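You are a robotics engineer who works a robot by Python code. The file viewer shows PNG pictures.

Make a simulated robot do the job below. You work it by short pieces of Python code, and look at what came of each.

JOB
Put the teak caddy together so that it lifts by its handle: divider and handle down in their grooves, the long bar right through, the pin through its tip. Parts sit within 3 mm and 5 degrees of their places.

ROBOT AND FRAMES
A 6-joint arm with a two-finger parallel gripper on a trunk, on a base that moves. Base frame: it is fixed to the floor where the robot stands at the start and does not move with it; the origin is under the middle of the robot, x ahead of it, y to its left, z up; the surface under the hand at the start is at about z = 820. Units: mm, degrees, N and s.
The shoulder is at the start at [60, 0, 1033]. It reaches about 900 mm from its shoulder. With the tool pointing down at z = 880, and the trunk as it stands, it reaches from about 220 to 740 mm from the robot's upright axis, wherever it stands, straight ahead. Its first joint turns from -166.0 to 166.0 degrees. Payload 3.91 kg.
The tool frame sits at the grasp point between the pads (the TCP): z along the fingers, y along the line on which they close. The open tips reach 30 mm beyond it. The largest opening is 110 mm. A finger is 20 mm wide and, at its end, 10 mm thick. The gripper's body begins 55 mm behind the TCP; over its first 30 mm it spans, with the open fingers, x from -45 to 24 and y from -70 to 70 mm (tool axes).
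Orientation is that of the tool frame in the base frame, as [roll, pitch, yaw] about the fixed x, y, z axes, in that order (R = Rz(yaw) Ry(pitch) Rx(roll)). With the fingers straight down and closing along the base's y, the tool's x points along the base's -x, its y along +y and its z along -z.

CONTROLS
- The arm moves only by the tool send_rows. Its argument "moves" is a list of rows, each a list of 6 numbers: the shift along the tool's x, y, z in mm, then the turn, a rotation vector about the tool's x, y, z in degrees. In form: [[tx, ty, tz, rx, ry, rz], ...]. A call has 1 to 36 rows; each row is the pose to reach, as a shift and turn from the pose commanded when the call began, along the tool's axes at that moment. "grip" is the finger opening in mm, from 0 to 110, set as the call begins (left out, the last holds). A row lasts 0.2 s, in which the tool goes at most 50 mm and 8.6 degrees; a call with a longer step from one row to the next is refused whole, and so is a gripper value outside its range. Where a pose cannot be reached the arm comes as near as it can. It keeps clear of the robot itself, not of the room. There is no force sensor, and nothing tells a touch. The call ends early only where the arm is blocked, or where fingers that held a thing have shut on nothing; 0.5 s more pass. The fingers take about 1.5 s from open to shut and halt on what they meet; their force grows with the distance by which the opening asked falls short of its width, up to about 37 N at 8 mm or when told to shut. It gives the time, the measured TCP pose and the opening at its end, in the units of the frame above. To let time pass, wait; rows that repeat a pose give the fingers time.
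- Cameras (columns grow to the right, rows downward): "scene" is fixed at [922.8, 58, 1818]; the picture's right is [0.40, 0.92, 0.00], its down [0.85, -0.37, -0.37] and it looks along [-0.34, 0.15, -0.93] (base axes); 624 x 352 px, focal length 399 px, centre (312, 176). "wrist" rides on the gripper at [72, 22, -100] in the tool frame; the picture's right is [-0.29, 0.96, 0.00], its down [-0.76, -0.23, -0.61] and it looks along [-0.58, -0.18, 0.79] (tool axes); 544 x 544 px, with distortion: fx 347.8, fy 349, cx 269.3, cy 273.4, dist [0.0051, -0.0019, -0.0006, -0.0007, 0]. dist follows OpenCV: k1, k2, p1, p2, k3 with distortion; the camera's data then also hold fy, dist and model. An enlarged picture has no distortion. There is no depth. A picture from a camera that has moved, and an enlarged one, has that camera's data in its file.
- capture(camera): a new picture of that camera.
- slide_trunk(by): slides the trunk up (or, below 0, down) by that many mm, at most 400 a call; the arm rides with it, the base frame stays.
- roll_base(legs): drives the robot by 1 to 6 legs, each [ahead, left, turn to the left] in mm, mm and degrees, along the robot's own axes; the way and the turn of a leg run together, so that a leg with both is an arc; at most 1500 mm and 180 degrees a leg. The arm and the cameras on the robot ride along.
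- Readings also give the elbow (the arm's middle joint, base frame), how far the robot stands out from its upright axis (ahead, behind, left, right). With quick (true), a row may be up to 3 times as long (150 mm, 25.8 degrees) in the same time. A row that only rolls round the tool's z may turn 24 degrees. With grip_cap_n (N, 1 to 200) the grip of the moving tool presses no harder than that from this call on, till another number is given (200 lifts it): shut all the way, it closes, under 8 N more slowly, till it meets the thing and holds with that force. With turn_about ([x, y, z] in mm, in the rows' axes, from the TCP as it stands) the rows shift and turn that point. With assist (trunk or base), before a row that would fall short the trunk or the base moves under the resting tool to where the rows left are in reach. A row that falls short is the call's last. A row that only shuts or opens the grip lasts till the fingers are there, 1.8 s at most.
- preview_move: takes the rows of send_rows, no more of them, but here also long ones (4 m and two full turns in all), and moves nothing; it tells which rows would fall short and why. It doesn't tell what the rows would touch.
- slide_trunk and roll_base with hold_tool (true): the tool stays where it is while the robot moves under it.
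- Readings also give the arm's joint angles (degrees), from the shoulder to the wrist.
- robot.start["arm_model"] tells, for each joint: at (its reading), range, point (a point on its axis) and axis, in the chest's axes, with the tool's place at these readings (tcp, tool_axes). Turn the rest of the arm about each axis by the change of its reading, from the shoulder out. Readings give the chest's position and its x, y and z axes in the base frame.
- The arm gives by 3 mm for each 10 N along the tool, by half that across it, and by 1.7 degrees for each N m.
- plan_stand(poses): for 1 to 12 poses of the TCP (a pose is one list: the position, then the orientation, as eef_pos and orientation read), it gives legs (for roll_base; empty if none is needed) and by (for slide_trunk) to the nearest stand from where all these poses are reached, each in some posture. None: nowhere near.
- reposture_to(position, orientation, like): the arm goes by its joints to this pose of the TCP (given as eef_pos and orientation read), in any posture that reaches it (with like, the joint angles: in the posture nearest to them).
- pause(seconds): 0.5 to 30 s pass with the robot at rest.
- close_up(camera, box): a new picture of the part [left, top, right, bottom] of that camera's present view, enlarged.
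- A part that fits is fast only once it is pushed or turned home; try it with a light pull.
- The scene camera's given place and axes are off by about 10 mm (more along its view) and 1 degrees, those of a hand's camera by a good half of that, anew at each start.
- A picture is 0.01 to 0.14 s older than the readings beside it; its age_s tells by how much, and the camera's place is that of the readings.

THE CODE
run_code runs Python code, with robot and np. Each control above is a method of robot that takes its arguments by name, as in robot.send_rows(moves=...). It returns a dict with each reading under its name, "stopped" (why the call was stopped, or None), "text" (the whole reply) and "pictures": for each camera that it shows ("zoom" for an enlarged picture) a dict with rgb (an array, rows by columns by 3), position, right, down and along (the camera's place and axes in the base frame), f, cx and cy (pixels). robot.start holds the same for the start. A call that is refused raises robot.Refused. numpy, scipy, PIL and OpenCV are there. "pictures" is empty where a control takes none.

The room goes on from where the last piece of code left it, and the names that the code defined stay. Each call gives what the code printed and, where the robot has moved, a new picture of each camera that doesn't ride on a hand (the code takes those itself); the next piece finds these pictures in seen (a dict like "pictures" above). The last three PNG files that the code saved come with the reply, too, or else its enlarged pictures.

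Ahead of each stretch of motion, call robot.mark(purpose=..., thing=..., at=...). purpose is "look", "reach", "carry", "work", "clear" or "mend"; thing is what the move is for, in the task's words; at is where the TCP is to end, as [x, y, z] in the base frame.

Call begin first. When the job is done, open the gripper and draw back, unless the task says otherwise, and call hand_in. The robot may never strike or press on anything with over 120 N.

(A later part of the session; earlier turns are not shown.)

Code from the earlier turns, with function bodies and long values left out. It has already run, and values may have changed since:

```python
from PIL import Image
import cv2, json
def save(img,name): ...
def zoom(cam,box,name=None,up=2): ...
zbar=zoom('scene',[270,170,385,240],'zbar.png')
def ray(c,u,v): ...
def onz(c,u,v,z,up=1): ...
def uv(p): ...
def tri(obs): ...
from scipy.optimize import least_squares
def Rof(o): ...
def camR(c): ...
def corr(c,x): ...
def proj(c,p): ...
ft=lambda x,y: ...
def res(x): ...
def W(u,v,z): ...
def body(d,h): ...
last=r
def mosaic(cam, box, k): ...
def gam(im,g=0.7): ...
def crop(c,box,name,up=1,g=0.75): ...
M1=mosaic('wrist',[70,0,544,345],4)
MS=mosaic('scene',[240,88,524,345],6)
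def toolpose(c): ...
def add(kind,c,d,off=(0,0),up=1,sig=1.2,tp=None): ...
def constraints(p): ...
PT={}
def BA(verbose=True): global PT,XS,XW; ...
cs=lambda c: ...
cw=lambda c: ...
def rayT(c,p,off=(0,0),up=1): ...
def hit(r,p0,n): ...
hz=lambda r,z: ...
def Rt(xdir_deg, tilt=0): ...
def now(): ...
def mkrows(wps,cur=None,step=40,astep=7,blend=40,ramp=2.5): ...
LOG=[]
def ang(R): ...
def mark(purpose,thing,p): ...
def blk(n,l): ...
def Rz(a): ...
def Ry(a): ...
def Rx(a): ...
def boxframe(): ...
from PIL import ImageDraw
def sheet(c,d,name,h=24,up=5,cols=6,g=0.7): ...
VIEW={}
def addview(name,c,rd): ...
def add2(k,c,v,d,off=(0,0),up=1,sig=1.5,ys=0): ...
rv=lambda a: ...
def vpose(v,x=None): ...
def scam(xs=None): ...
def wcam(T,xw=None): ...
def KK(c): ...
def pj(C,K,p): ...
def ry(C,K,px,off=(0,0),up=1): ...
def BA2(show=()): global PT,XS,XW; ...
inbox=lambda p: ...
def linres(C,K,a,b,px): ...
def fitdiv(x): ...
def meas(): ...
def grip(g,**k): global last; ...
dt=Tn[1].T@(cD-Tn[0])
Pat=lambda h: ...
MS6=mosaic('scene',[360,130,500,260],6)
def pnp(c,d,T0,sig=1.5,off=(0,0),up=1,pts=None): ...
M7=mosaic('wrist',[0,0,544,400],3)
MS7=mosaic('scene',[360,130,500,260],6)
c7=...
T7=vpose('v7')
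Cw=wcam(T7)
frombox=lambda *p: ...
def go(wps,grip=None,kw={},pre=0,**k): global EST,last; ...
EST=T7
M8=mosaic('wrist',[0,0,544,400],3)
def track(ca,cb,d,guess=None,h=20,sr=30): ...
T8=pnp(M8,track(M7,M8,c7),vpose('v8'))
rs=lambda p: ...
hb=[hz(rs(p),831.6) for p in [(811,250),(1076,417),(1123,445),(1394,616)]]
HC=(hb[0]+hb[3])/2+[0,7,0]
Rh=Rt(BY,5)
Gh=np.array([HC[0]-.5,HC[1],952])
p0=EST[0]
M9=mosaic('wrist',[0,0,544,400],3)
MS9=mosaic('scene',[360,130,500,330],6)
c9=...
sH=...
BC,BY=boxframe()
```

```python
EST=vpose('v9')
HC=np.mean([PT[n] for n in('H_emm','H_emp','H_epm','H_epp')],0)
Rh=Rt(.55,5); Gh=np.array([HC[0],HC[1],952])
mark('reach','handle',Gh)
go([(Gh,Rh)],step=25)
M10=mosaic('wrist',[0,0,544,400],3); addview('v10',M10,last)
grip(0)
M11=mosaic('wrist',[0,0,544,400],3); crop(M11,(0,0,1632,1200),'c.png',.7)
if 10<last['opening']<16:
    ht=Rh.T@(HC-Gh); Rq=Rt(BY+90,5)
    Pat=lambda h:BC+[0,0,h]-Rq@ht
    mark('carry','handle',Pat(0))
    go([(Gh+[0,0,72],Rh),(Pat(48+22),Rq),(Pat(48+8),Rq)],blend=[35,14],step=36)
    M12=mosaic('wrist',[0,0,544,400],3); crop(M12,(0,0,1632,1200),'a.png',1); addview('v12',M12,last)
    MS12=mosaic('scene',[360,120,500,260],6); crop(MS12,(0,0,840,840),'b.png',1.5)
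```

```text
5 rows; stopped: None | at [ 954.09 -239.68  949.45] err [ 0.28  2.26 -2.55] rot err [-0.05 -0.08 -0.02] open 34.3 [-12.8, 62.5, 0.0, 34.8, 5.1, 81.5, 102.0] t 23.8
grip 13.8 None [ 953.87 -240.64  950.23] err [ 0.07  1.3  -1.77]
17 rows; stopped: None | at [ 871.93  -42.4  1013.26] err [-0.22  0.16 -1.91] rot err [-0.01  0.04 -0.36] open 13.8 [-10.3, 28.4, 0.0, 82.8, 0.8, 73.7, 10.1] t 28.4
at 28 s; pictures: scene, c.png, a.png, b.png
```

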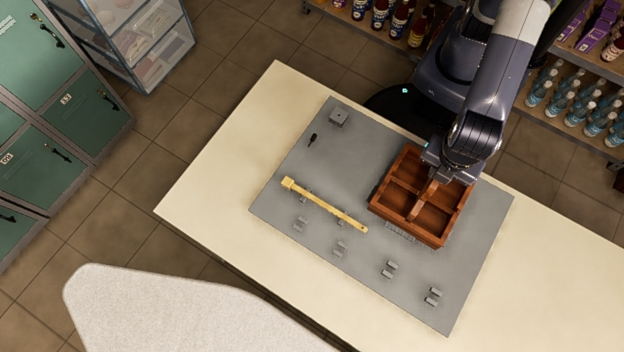

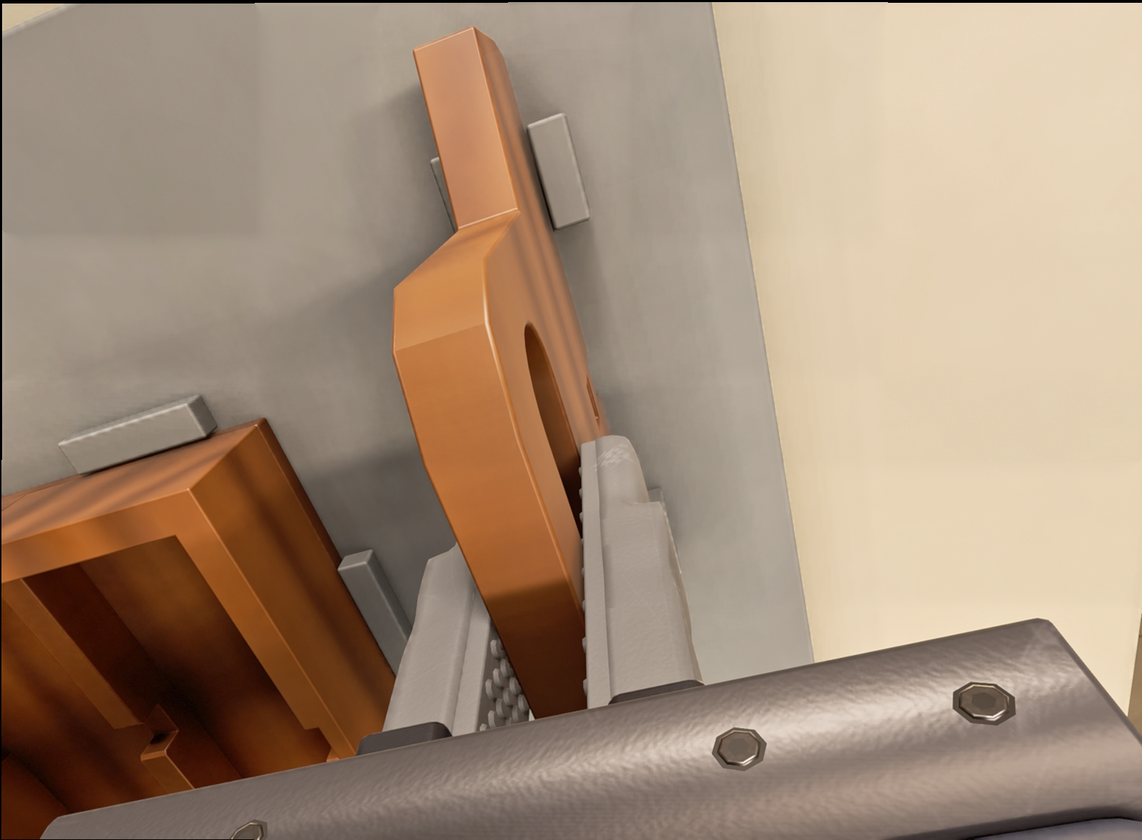

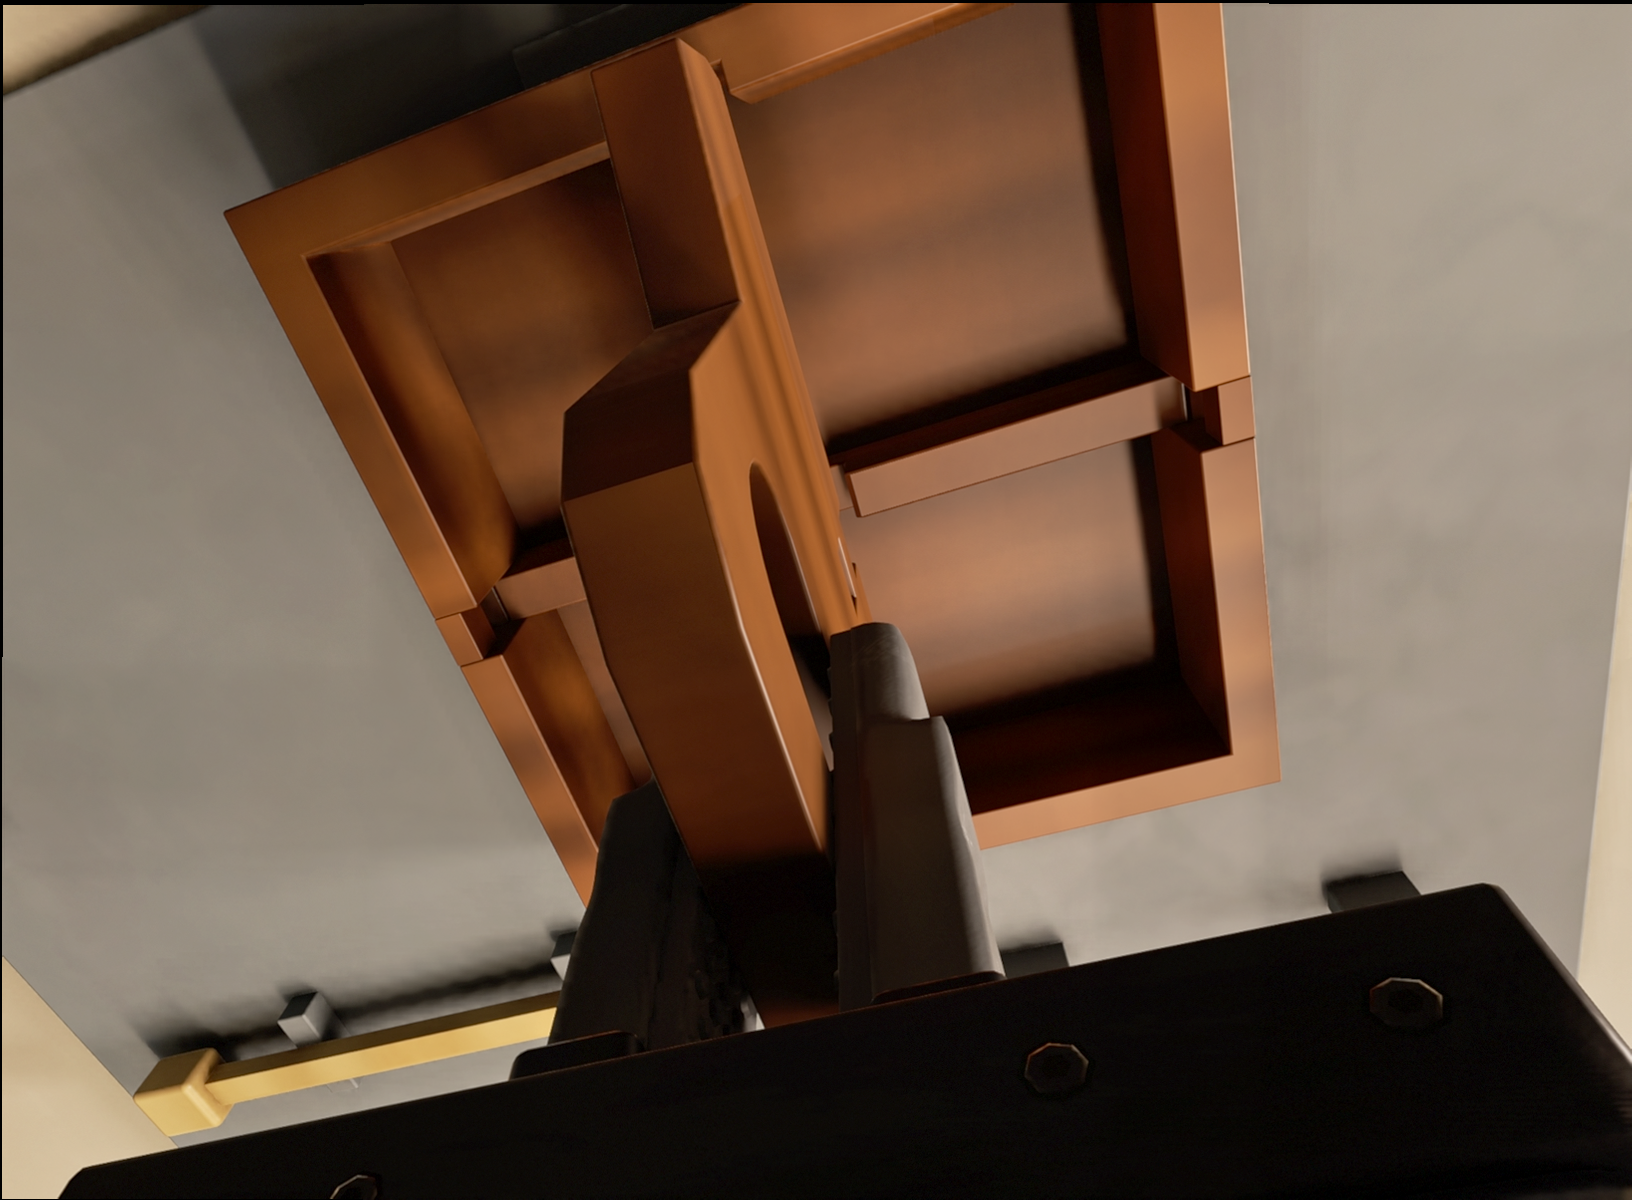

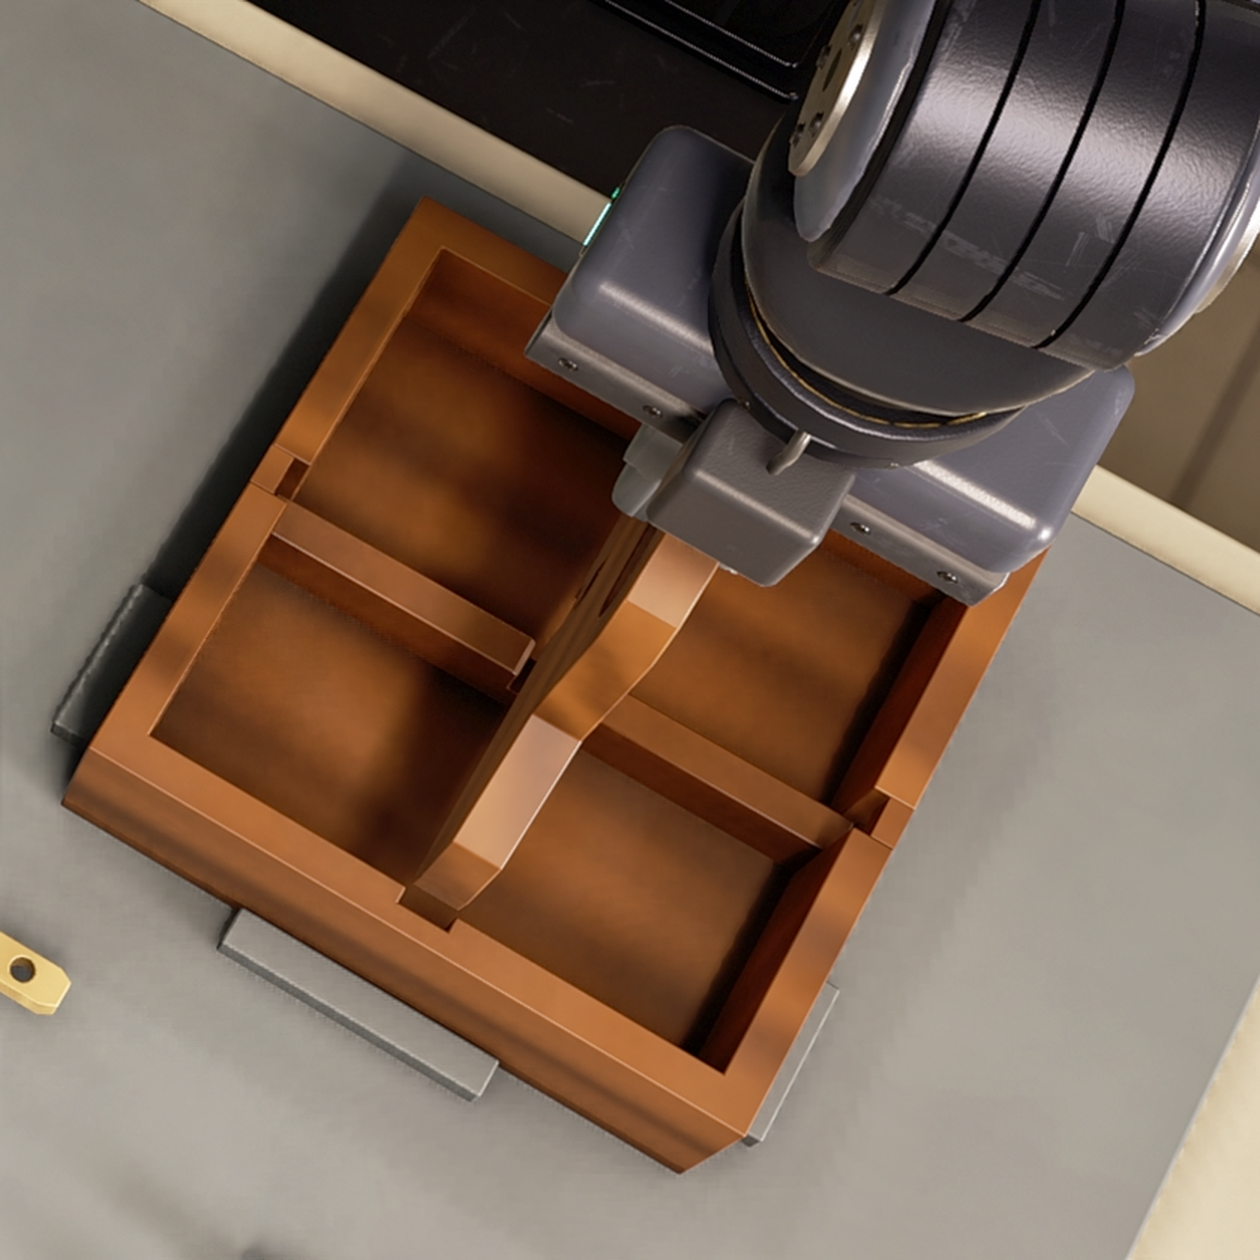

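```python
c12=dict(o_mp=(223,213),i_mp=(305,257),dm_ip=(477,606),dm_bp=(460,612),dm_bm=(484,659),dm_im=(502,654),dp_ip=(1194,391),dp_bp=(1218,384),dp_bm=(1223,445),dp_im=(1202,452),i_pm=(1232,754),o_pm=(1280,781),hp_bp=(721,61),hp_ip=(730,93))
add2('w',M12,'v12',c12); add2('s',MS12,'v12',dict(T_s1=(568,364),T_s2=(653,411),T_s3=(860,528),T_s4=(947,577)),up=1.5,sig=1.2)
del VIEW['v10']
BA2(); BC,BY=boxframe(); print(BC,BY)
HC=np.mean([PT[n] for n in('H_emm','H_emp','H_epm','H_epp')],0)
HP={n:Rz(-.55)@(PT[n]-HC) for n in PT if n[:2]=='H_'}
for n in('H_emm','H_emp','H_epm','H_epp'): HP[n]=np.array([89.1*(1 if n[3]=='p' else -1),6.75*(1 if n[4]=='p' else -1),0])
Tn=vpose('v12')
hw=dict(H_epp=(591,72),H_epm=(678,37),H_npm=(741,300),H_tpp=(562,502),H_tpm=(697,462),H_lpp=(565,412),H_lpm=(691,370)); hs=dict(H_emp=(452,843),H_emm=(501,869))
def fith(x):
    c=frombox(*x[:3]); R=Rz(BY)@rv(x[3:6])@Rz(90); r=[]; X=lambda p:c+R@np.array(p)
    for n,q in hw.items(): r+=list((pj(wcam(Tn),M12,X(HP[n]))-q-.5)/(1.5 if n[2]=='e' else 5))
    for n,q in hs.items(): r+=list((pj(scam(),MS12,X(HP[n]))-(np.array(q)+.5)/1.5)/.8)
    for n,q in (('H_lpp',(626,600)),('H_lpm',(679,628)),('H_npm',(581,741))): r+=list((pj(scam(),MS12,X(HP[n]*[-1,1,1]))-(np.array(q)+.5)/1.5)/1.5)
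    r+=list(ang(R.T@Tn[1]@Rh.T@Rz(.55))/.25)
    return np.array(r)
s=least_squares(fith,[0,0,56,0,0,0]); print(s.x,np.sqrt(np.diag(np.linalg.inv(s.jac.T@s.jac))),s.fun)
cH=frombox(*s.x[:3]); RH=Rz(BY)@rv(s.x[3:6])@Rz(90)
print('bottom ends',inbox(cH+RH@[89,0,-48]),inbox(cH+RH@[-89,0,-48]))
print('notch',[inbox(hz(ry(scam(),MS9,p,up=1.2),BC[2]-24.3)) for p in [(428,440),(413,467),(468,464),(454,490)]])
```

```text
XS [ 3.89  1.11 15.47 -1.18  0.52 -0.36] [1.05 0.92 1.   0.06 0.07 0.05]
XW [ 1.83 -1.8  -9.24  0.17 -0.22 -0.17] [0.21 0.48 0.61 0.06 0.06 0.06]
cost 57.9 rms 0.43
v4 [ 0.08  0.2  -0.06  0.   -0.   -0.  ] [ 788.87 -305.67  867.77]
v5 [ 0.5  -0.29 -0.38  0.01 -0.02 -0.  ] [892.62 -41.69 933.63]
v6 [-0.28  0.2   0.13 -0.03  0.   -0.01] [890.38 -42.02 919.38]
v7 [-0.2  -0.82  0.25  0.01  0.01 -0.01] [891.11 -42.63 877.24]
v9 [-0.63  0.12 -0.1  -0.02  0.01 -0.  ] [ 951.87 -243.07 1015.12]
v12 [0.13 0.76 0.2  0.02 0.02 0.06] [ 872.06  -41.64 1013.46]
worst [('w', 'v2', 'T_mm', array([0.14, 2.48])), ('w', 'v0', 'T_mp', array([-0.44, -2.4 ])), ('w', 'v1', 'sb_pm', array([ 0.72, -1.29])), ('s', None, 'i_pm', array([-1.  ,  0.98])), ('s', None, 'H_tpm', array([-0.26,  1.33]))]
[872.14 -42.7  887.02] 0.48924106066134704
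[ 0.04  0.03 61.4  -1.42  0.46 -0.55] [0.12 0.12 0.47 0.11 0.14 0.08] [ 0.03  1.39  1.68  2.05 -0.27  0.56 -1.75 -1.12  0.18 -0.84 -1.63 -1.08
  0.37  0.2   4.88 -8.02  4.48 -5.36 -6.93 10.51 -5.38 10.11  1.09 -2.77
 -1.56 -5.71  1.09]
bottom ends [ 0.5  87.81 11.21] [ -1.19 -90.13  15.62]
notch [array([ -8.44,   5.31, -24.3 ]), array([ -8.35,  -6.29, -24.3 ]), array([  7.21,   4.95, -24.3 ]), array([  7.38,  -6.11, -24.3 ])]
at 28 s; pictures: none, as the robot has not moved
```

```python
def overlay(c,C,pts,name,box=None,up=1,lines=(),g=.75):
    box=box or (0,0,c['rgb'].shape[1],c['rgb'].shape[0])
    im=Image.fromarray(gam(c['rgb'],g)).crop(box); im=im.resize((int(im.width*up),int(im.height*up)),Image.LANCZOS); D=ImageDraw.Draw(im)
    f=lambda p:(pj(C,c,p)-box[:2])*up-.5
    for n,p in pts.items():
        q=f(p); D.ellipse([q[0]-2,q[1]-2,q[0]+2,q[1]+2],outline=(0,255,255)); D.text((q[0]+4,q[1]),n,fill=(0,255,0))
    for l in lines: D.line([tuple(f(p)) for p in l],fill=(0,255,255))
    im.save(name)
Rn=Tn[1]@Rh.T@Rz(.55); cn=Tn[0]+Tn[1]@Rh.T@(HC-(Gh+[0,0,-2]))
print(inbox(cn),ang(Rz(-BY)@Rn@Rz(-90)))
pp={n:cn+Rn@p for n,p in HP.items()}; pp.update({n+'_':cn+Rn@(HP[n]*[-1,1,1]) for n in('H_lpp','H_lpm','H_npm')})
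overlay(M12,wcam(Tn),pp,'a.png',(450,0,950,600),2); overlay(MS12,scam(),pp,'b.png',(220,320,520,660),4)
print(HP)
```

```text
[-0.05  1.01 56.27] [ 0.01  0.06 -0.28]
{'H_emm': array([-89.1 ,  -6.75,   0.  ]), 'H_emp': array([-89.1 ,   6.75,   0.  ]), 'H_epm': array([89.1 , -6.75,  0.  ]), 'H_epp': array([89.1 ,  6.75,  0.  ]), 'H_lpm': array([55.58, -6.85, 77.55]), 'H_lpp': array([56.1 ,  6.85, 75.96]), 'H_npm': array([56.43, -6.06, 16.35]), 'H_tmm': array([-49.82,  -6.22,  87.22]), 'H_tmp': array([-49.5 ,   6.9 ,  87.65]), 'H_tpm': array([50.02, -6.75, 88.35]), 'H_tpp': array([50.53,  6.33, 88.72])}
at 28 s; pictures: a.png, b.png
```

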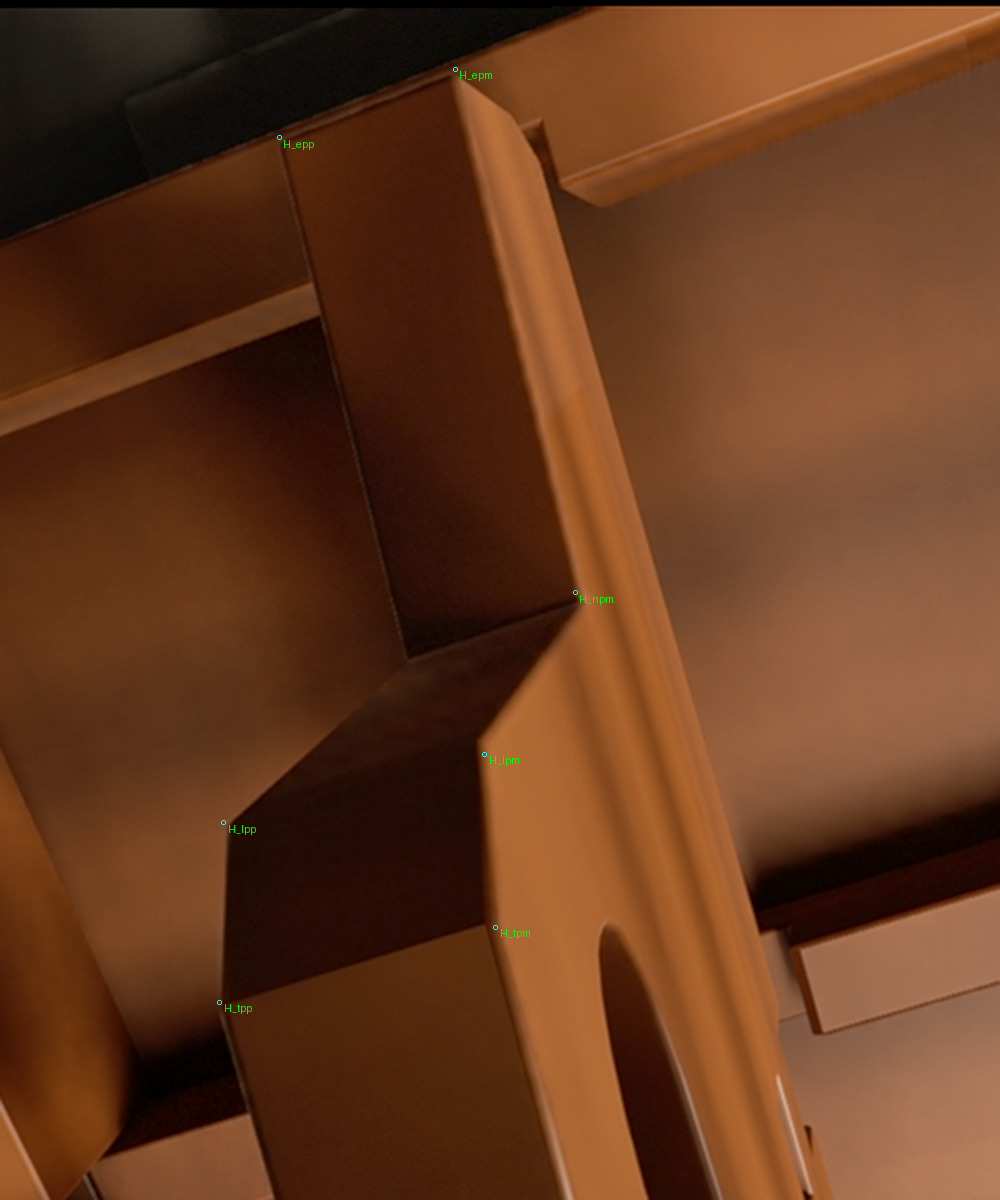

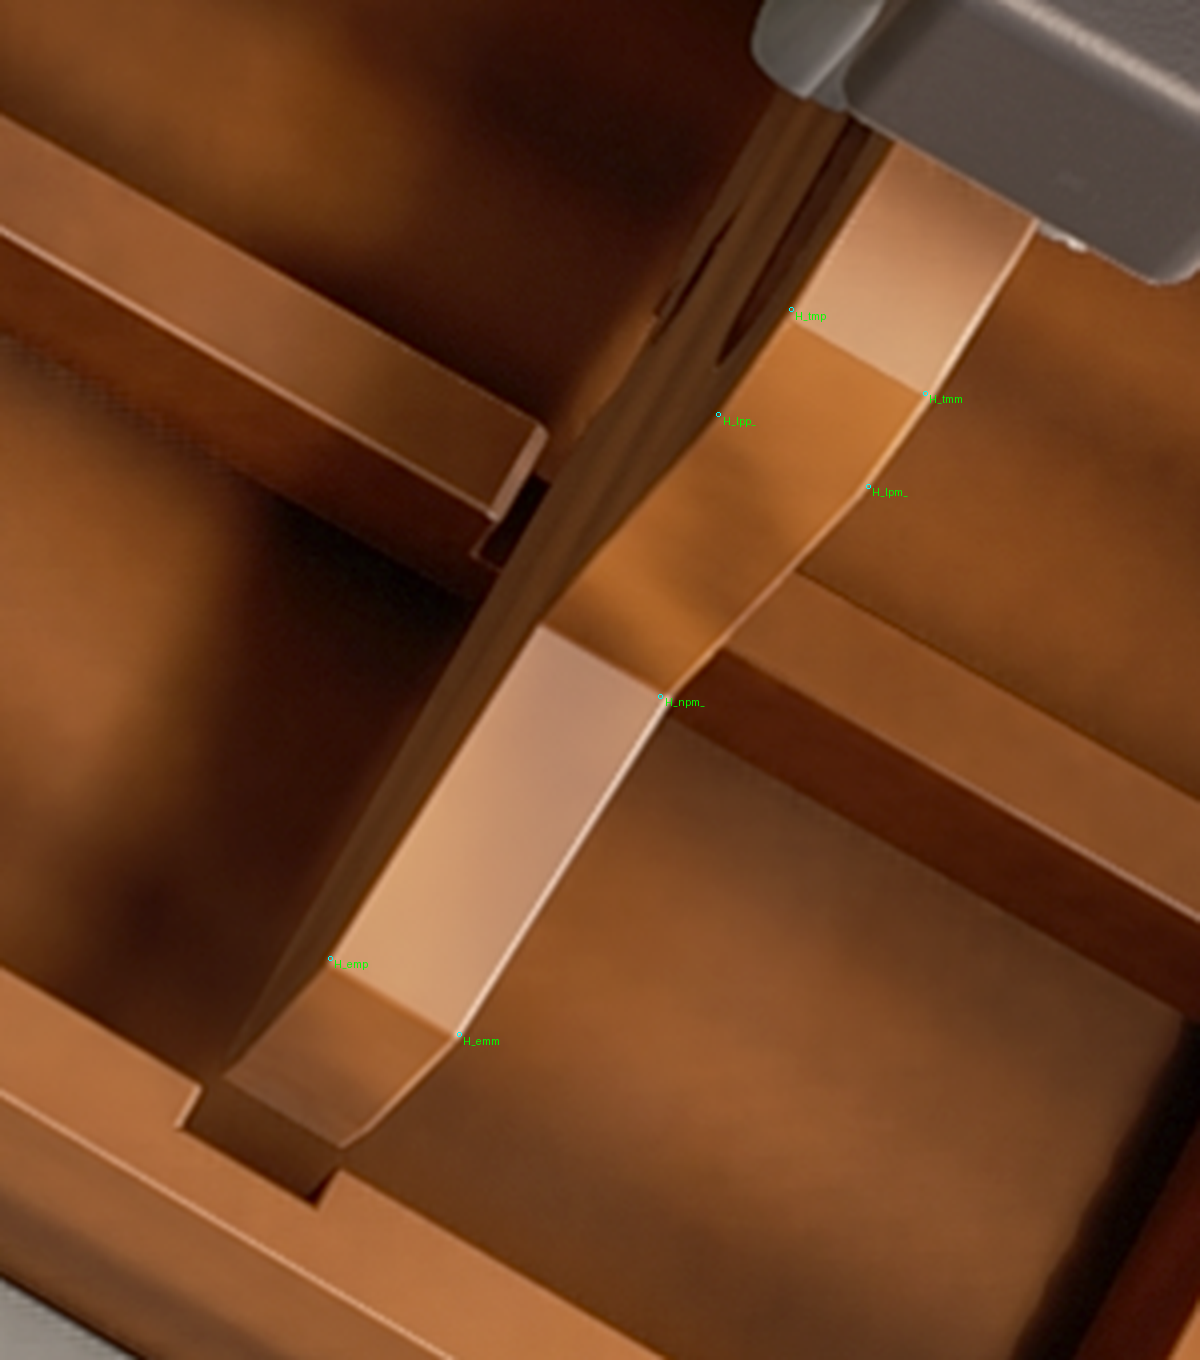

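```python
hs=dict(H_emp=(452.5,840.5),H_emm=(502,869),H_tmp=(626,600),H_tmm=(679,629))
def fith(x):
    c=frombox(*x[:3]); R=Rz(BY)@rv(x[3:6])@Rz(90); r=[]; X=lambda p:c+R@np.array(p)
    for n,q in hw.items(): r+=list((pj(wcam(Tn),M12,X(HP[n]))-q-.5)/(1.5 if n[2]=='e' else 5))
    for n,q in hs.items(): r+=list((pj(scam(),MS12,X(HP[n]))-(np.array(q)+.5)/1.5)/(.8 if n[2]=='e' else 1.5))
    r+=list(ang(R.T@Tn[1]@Rh.T@Rz(.55))/.25)
    return np.array(r)
s=least_squares(fith,[0,0,56,0,0,0]); print(s.x,s.fun)
cH=frombox(*s.x[:3]); RH=Rz(BY)@rv(s.x[3:6])@Rz(90)
assert np.abs(s.fun).max()<3 and np.abs(s.x[3:]).max()<.6
ht=Tn[1].T@(cH-Tn[0]); Rq=Rz(BY+90)@RH.T@Tn[1]; EST=Tn
Pat=lambda h:frombox(-.1,0,h)-Rq@ht
go([(Pat(51),Rq),(Pat(40),Rq)],step=7,blend=3,ramp=1.5)
M13=mosaic('wrist',[0,0,544,400],3); crop(M13,(0,0,1632,1200),'a.png',1); addview('v13',M13,last)
MS13=mosaic('scene',[360,120,500,260],6); crop(MS13,(150,320,550,720),'b.png',2.5)
def predict(c,T,names): return {n:pj(wcam(T),c,PT[n])-.5 for n in names}
c13=track(M12,M13,c12,predict(M13,vpose('v13'),c12),h=12,sr=12); T13=pnp(M13,c13,vpose('v13')); print(len(c13),inbox(T13[0]+T13[1]@ht),ang(T13[1]@Rq.T))
print({n:p-hw[n] for n,p in track(M12,M13,hw,h=10,sr=10).items()})
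```

```text
[ 0.    0.75 55.67 -0.09  0.13 -0.19] [-0.25 -0.37  0.06  0.19 -0.55 -0.55  0.13 -0.47  0.56  0.05 -0.16 -0.23
  0.61  1.31  0.61  0.24 -0.35  0.32  0.17 -1.08 -1.02 -0.1  -0.26 -0.4
 -0.36]
3 rows; stopped: None | at [873.43 -42.84 998.75] err [ 1.63 -0.34  0.97] rot err [-0.03  0.22  0.34] open 13.8 [-10.3, 29.5, 0.0, 83.8, 0.8, 71.6, 9.7] t 29.3
pnp [-0.96  0.53 -0.06  0.    0.01 -0.03] rms 0.46
14 [ 0.29  0.16 40.9 ] [-0.03  0.23  0.31]
{'H_epm': array([0.18, 0.12]), 'H_npm': array([0.1 , 0.02]), 'H_tpp': array([0.01, 0.9 ]), 'H_tpm': array([ 0.03, -0.08]), 'H_lpp': array([0.06, 0.09]), 'H_lpm': array([0.07, 0.09])}
at 29 s; pictures: scene, a.png, b.png
```

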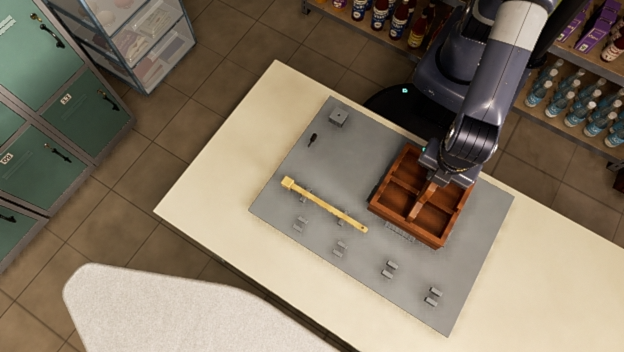

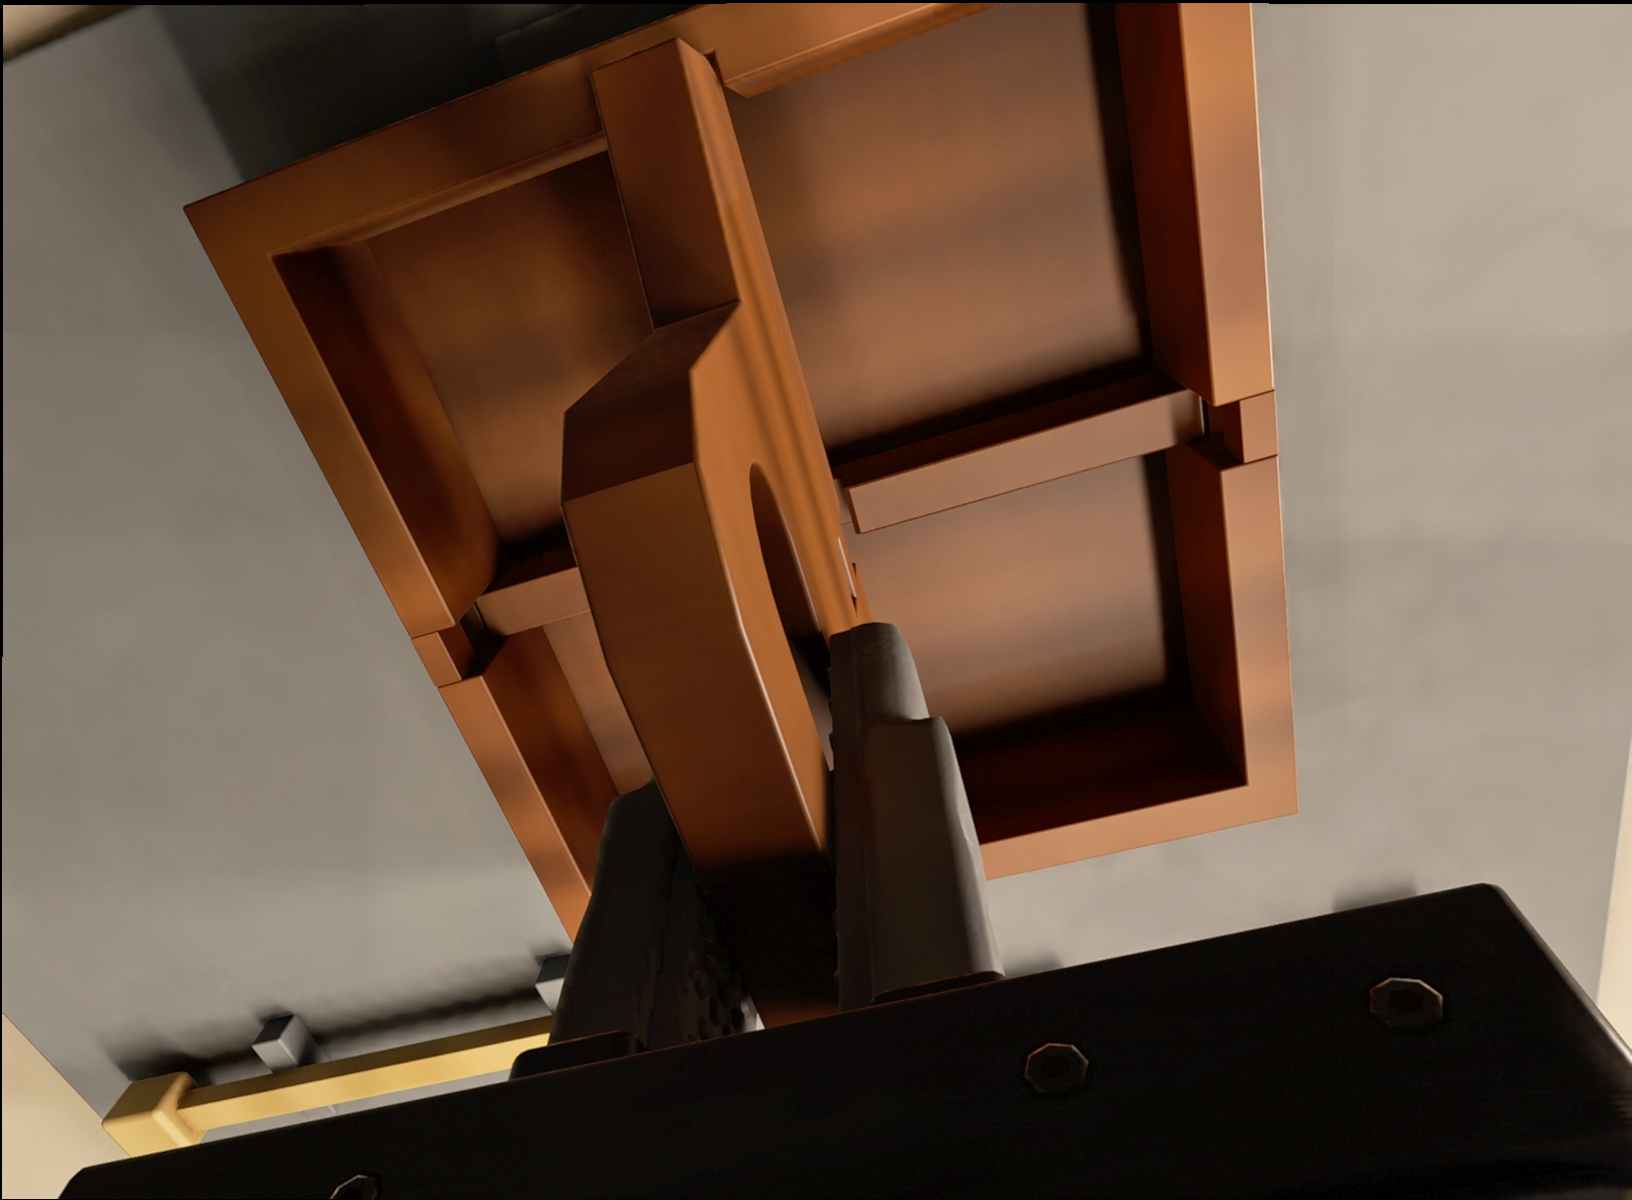

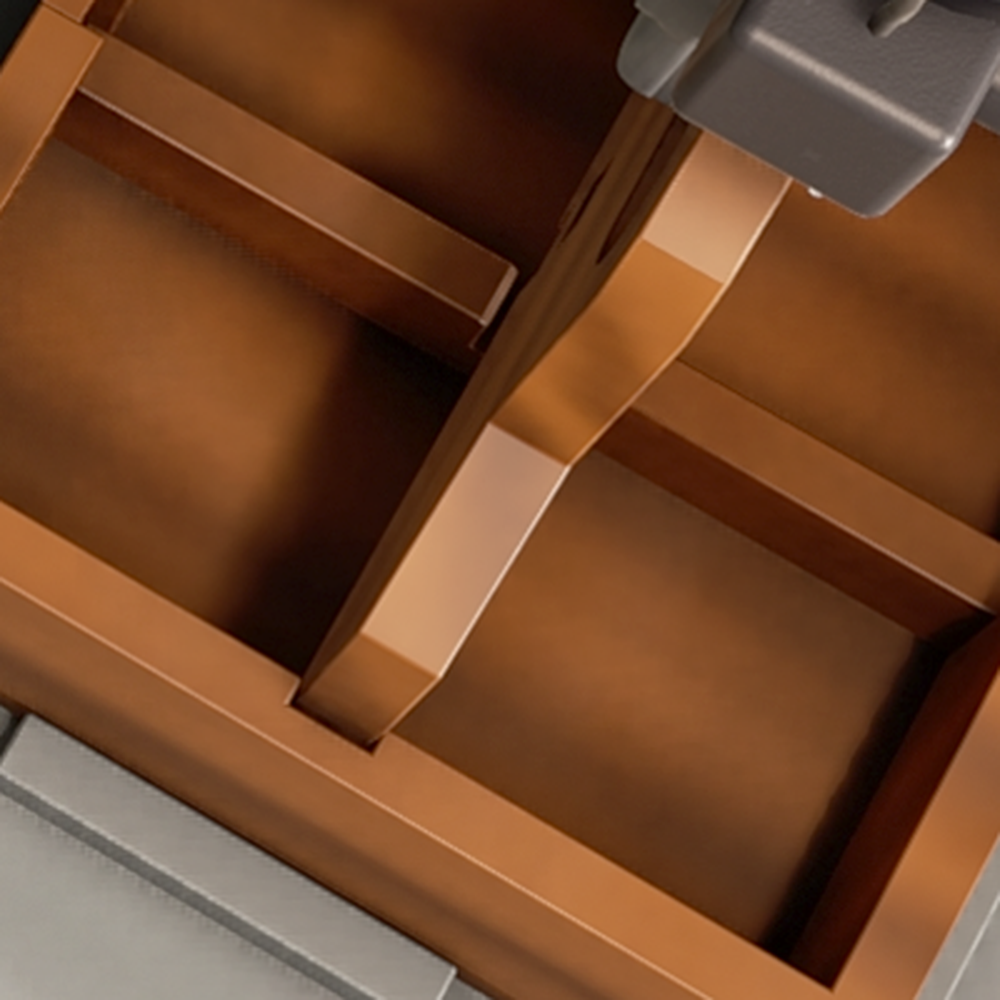

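```python
add2('w',M13,'v13',c13)
EST=(T13[0],Rq)
go([(Pat(-1.6)+[.3,0,0],Rq)],step=9,ramp=2)
M14=mosaic('wrist',[0,0,544,400],3); crop(M14,(0,0,1632,1200),'a.png',1); addview('v14',M14,last)
MS14=mosaic('scene',[360,120,500,260],6); crop(MS14,(150,320,550,720),'b.png',2.5)
c14=track(M13,M14,c13,predict(M14,vpose('v14'),c13),h=12,sr=12); T14=pnp(M14,c14,vpose('v14')); print(len(c14),inbox(T14[0]+T14[1]@ht),ang(T14[1]@Rq.T))
print({n:p-hw[n] for n,p in track(M12,M14,hw,h=10,sr=10).items()})
crop(M12,(100,950,600,1170),'c.png',3)
```

```text
6 rows; stopped: None | at [872.13 -42.3  958.26] err [0.02 0.2  2.07] rot err [-0.04  0.02  0.22] open 13.8 [-10.1, 32.9, 0.0, 86.7, 1.0, 65.4, 9.4] t 30.8
pnp [-0.33  0.33 -0.12  0.   -0.   -0.02] rms 0.45
10 [-0.12  0.49  0.35] [-0.03  0.02  0.19]
{'H_npm': array([0.05, 0.39]), 'H_tpm': array([-0.11,  0.07]), 'H_lpp': array([ 1.16, -1.16]), 'H_lpm': array([0.05, 0.15])}
at 31 s; pictures: scene, a.png, b.png, c.png
```

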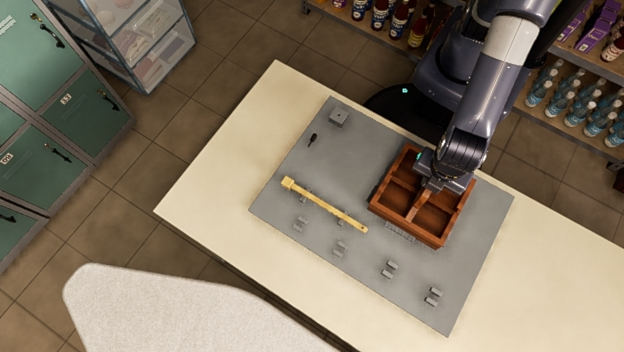

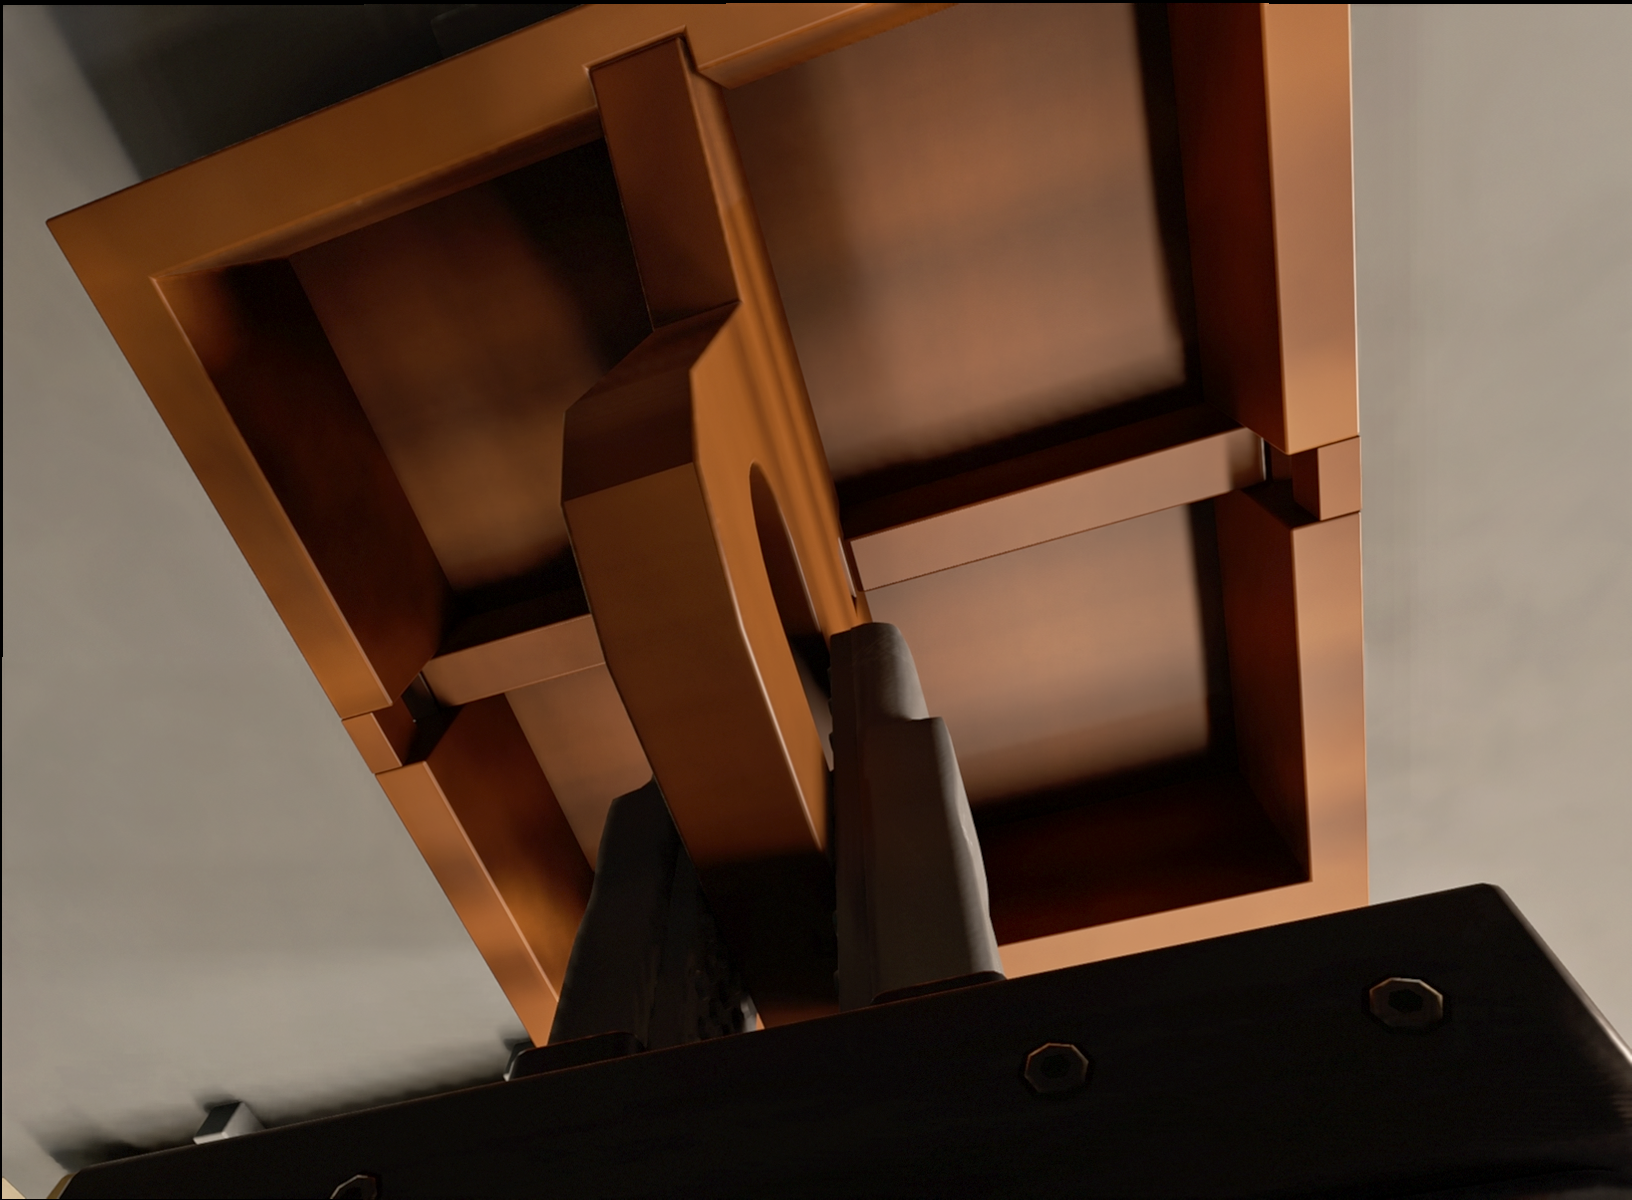

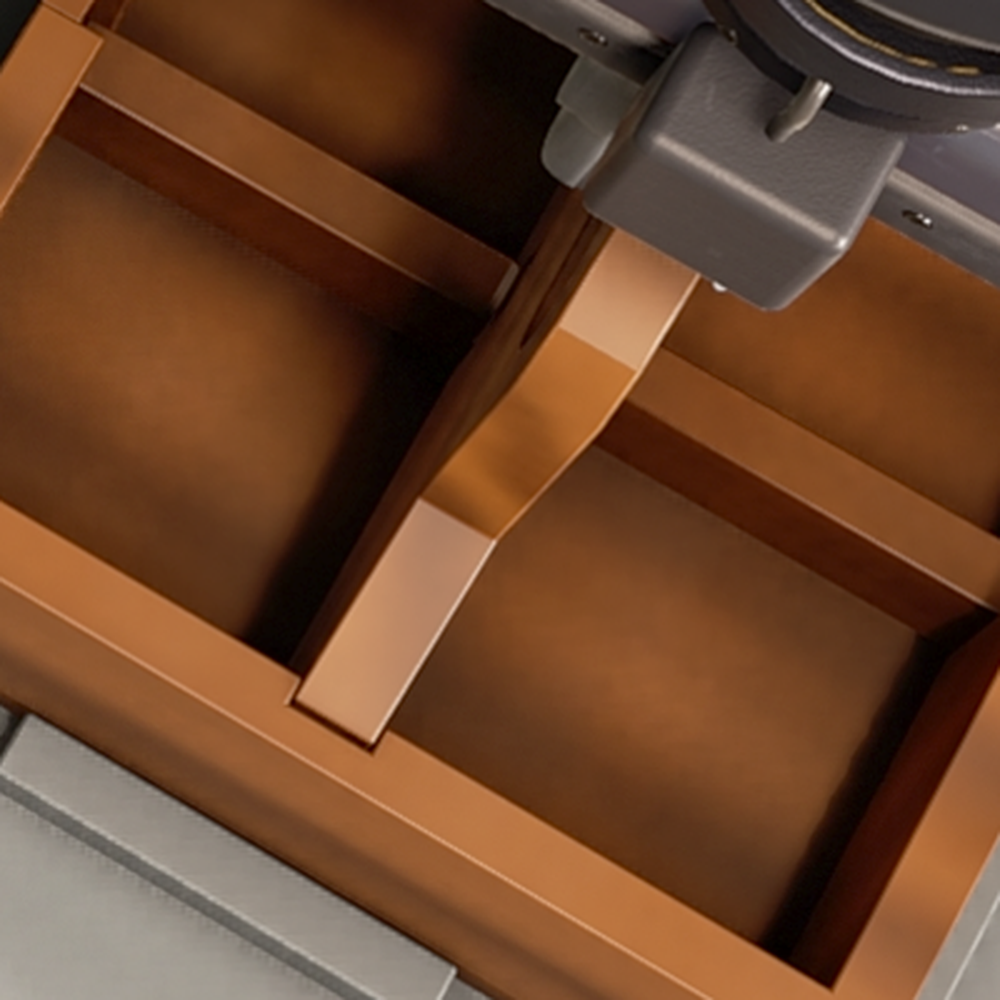

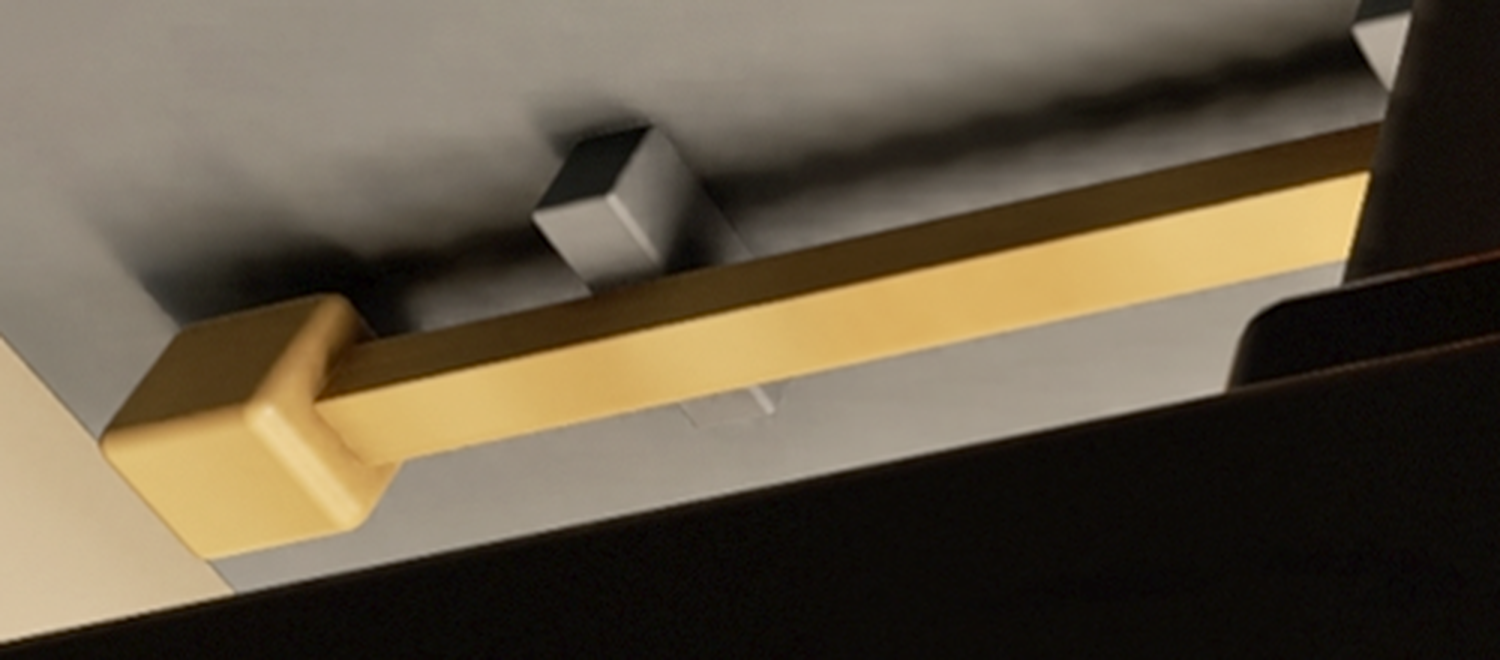

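```python
add2('w',M14,'v14',c14)
hd,_=tri([ry(scam(),zbar,(222,116),up=2),ry(wcam(vpose('v12')),M12,(235,482),(100,950),3),ry(wcam(vpose('v1')),M1,(103,298),(450,860))]); print(hd,_)
Rb=Rt(.5,12); Gb=np.array([hd[0]-2.5,hd[1],851])-21*Rb[:,2]; print(Gb)
mark('clear','handle',EST[0]+[0,0,70])
grip(42)
mark('reach','long bar',Gb)
p0=EST[0]
go([(p0+[0,0,80],EST[1]),(Gb+[25,12,125],Rt(8,11)),(Gb+[0,0,55],Rb)],blend=[28,60])
M15=mosaic('wrist',[0,0,544,400],3); crop(M15,(0,0,1632,1200),'a.png',1); addview('v15',M15,last)
MS15=mosaic('scene',[250,100,490,260],6); crop(MS15,(0,0,1440,960),'b.png',1.1)
```

```text
[ 573.23 -195.38  859.64] [0.14, 0.09, 0.09]
[ 566.36 -195.42  871.54]
grip 42.1 None [869.94 -42.61 955.39] err [-2.16 -0.11 -0.8 ]
17 rows; stopped: None | at [ 567.12 -196.35  926.02] err [ 0.76 -0.93 -0.52] rot err [-0.17 -0.32  0.32] open 42.1 [25.1, 63.6, 0.0, 37.6, 11.2, 84.1, 62.7] t 36.2
at 36 s; pictures: scene, a.png, b.png
```

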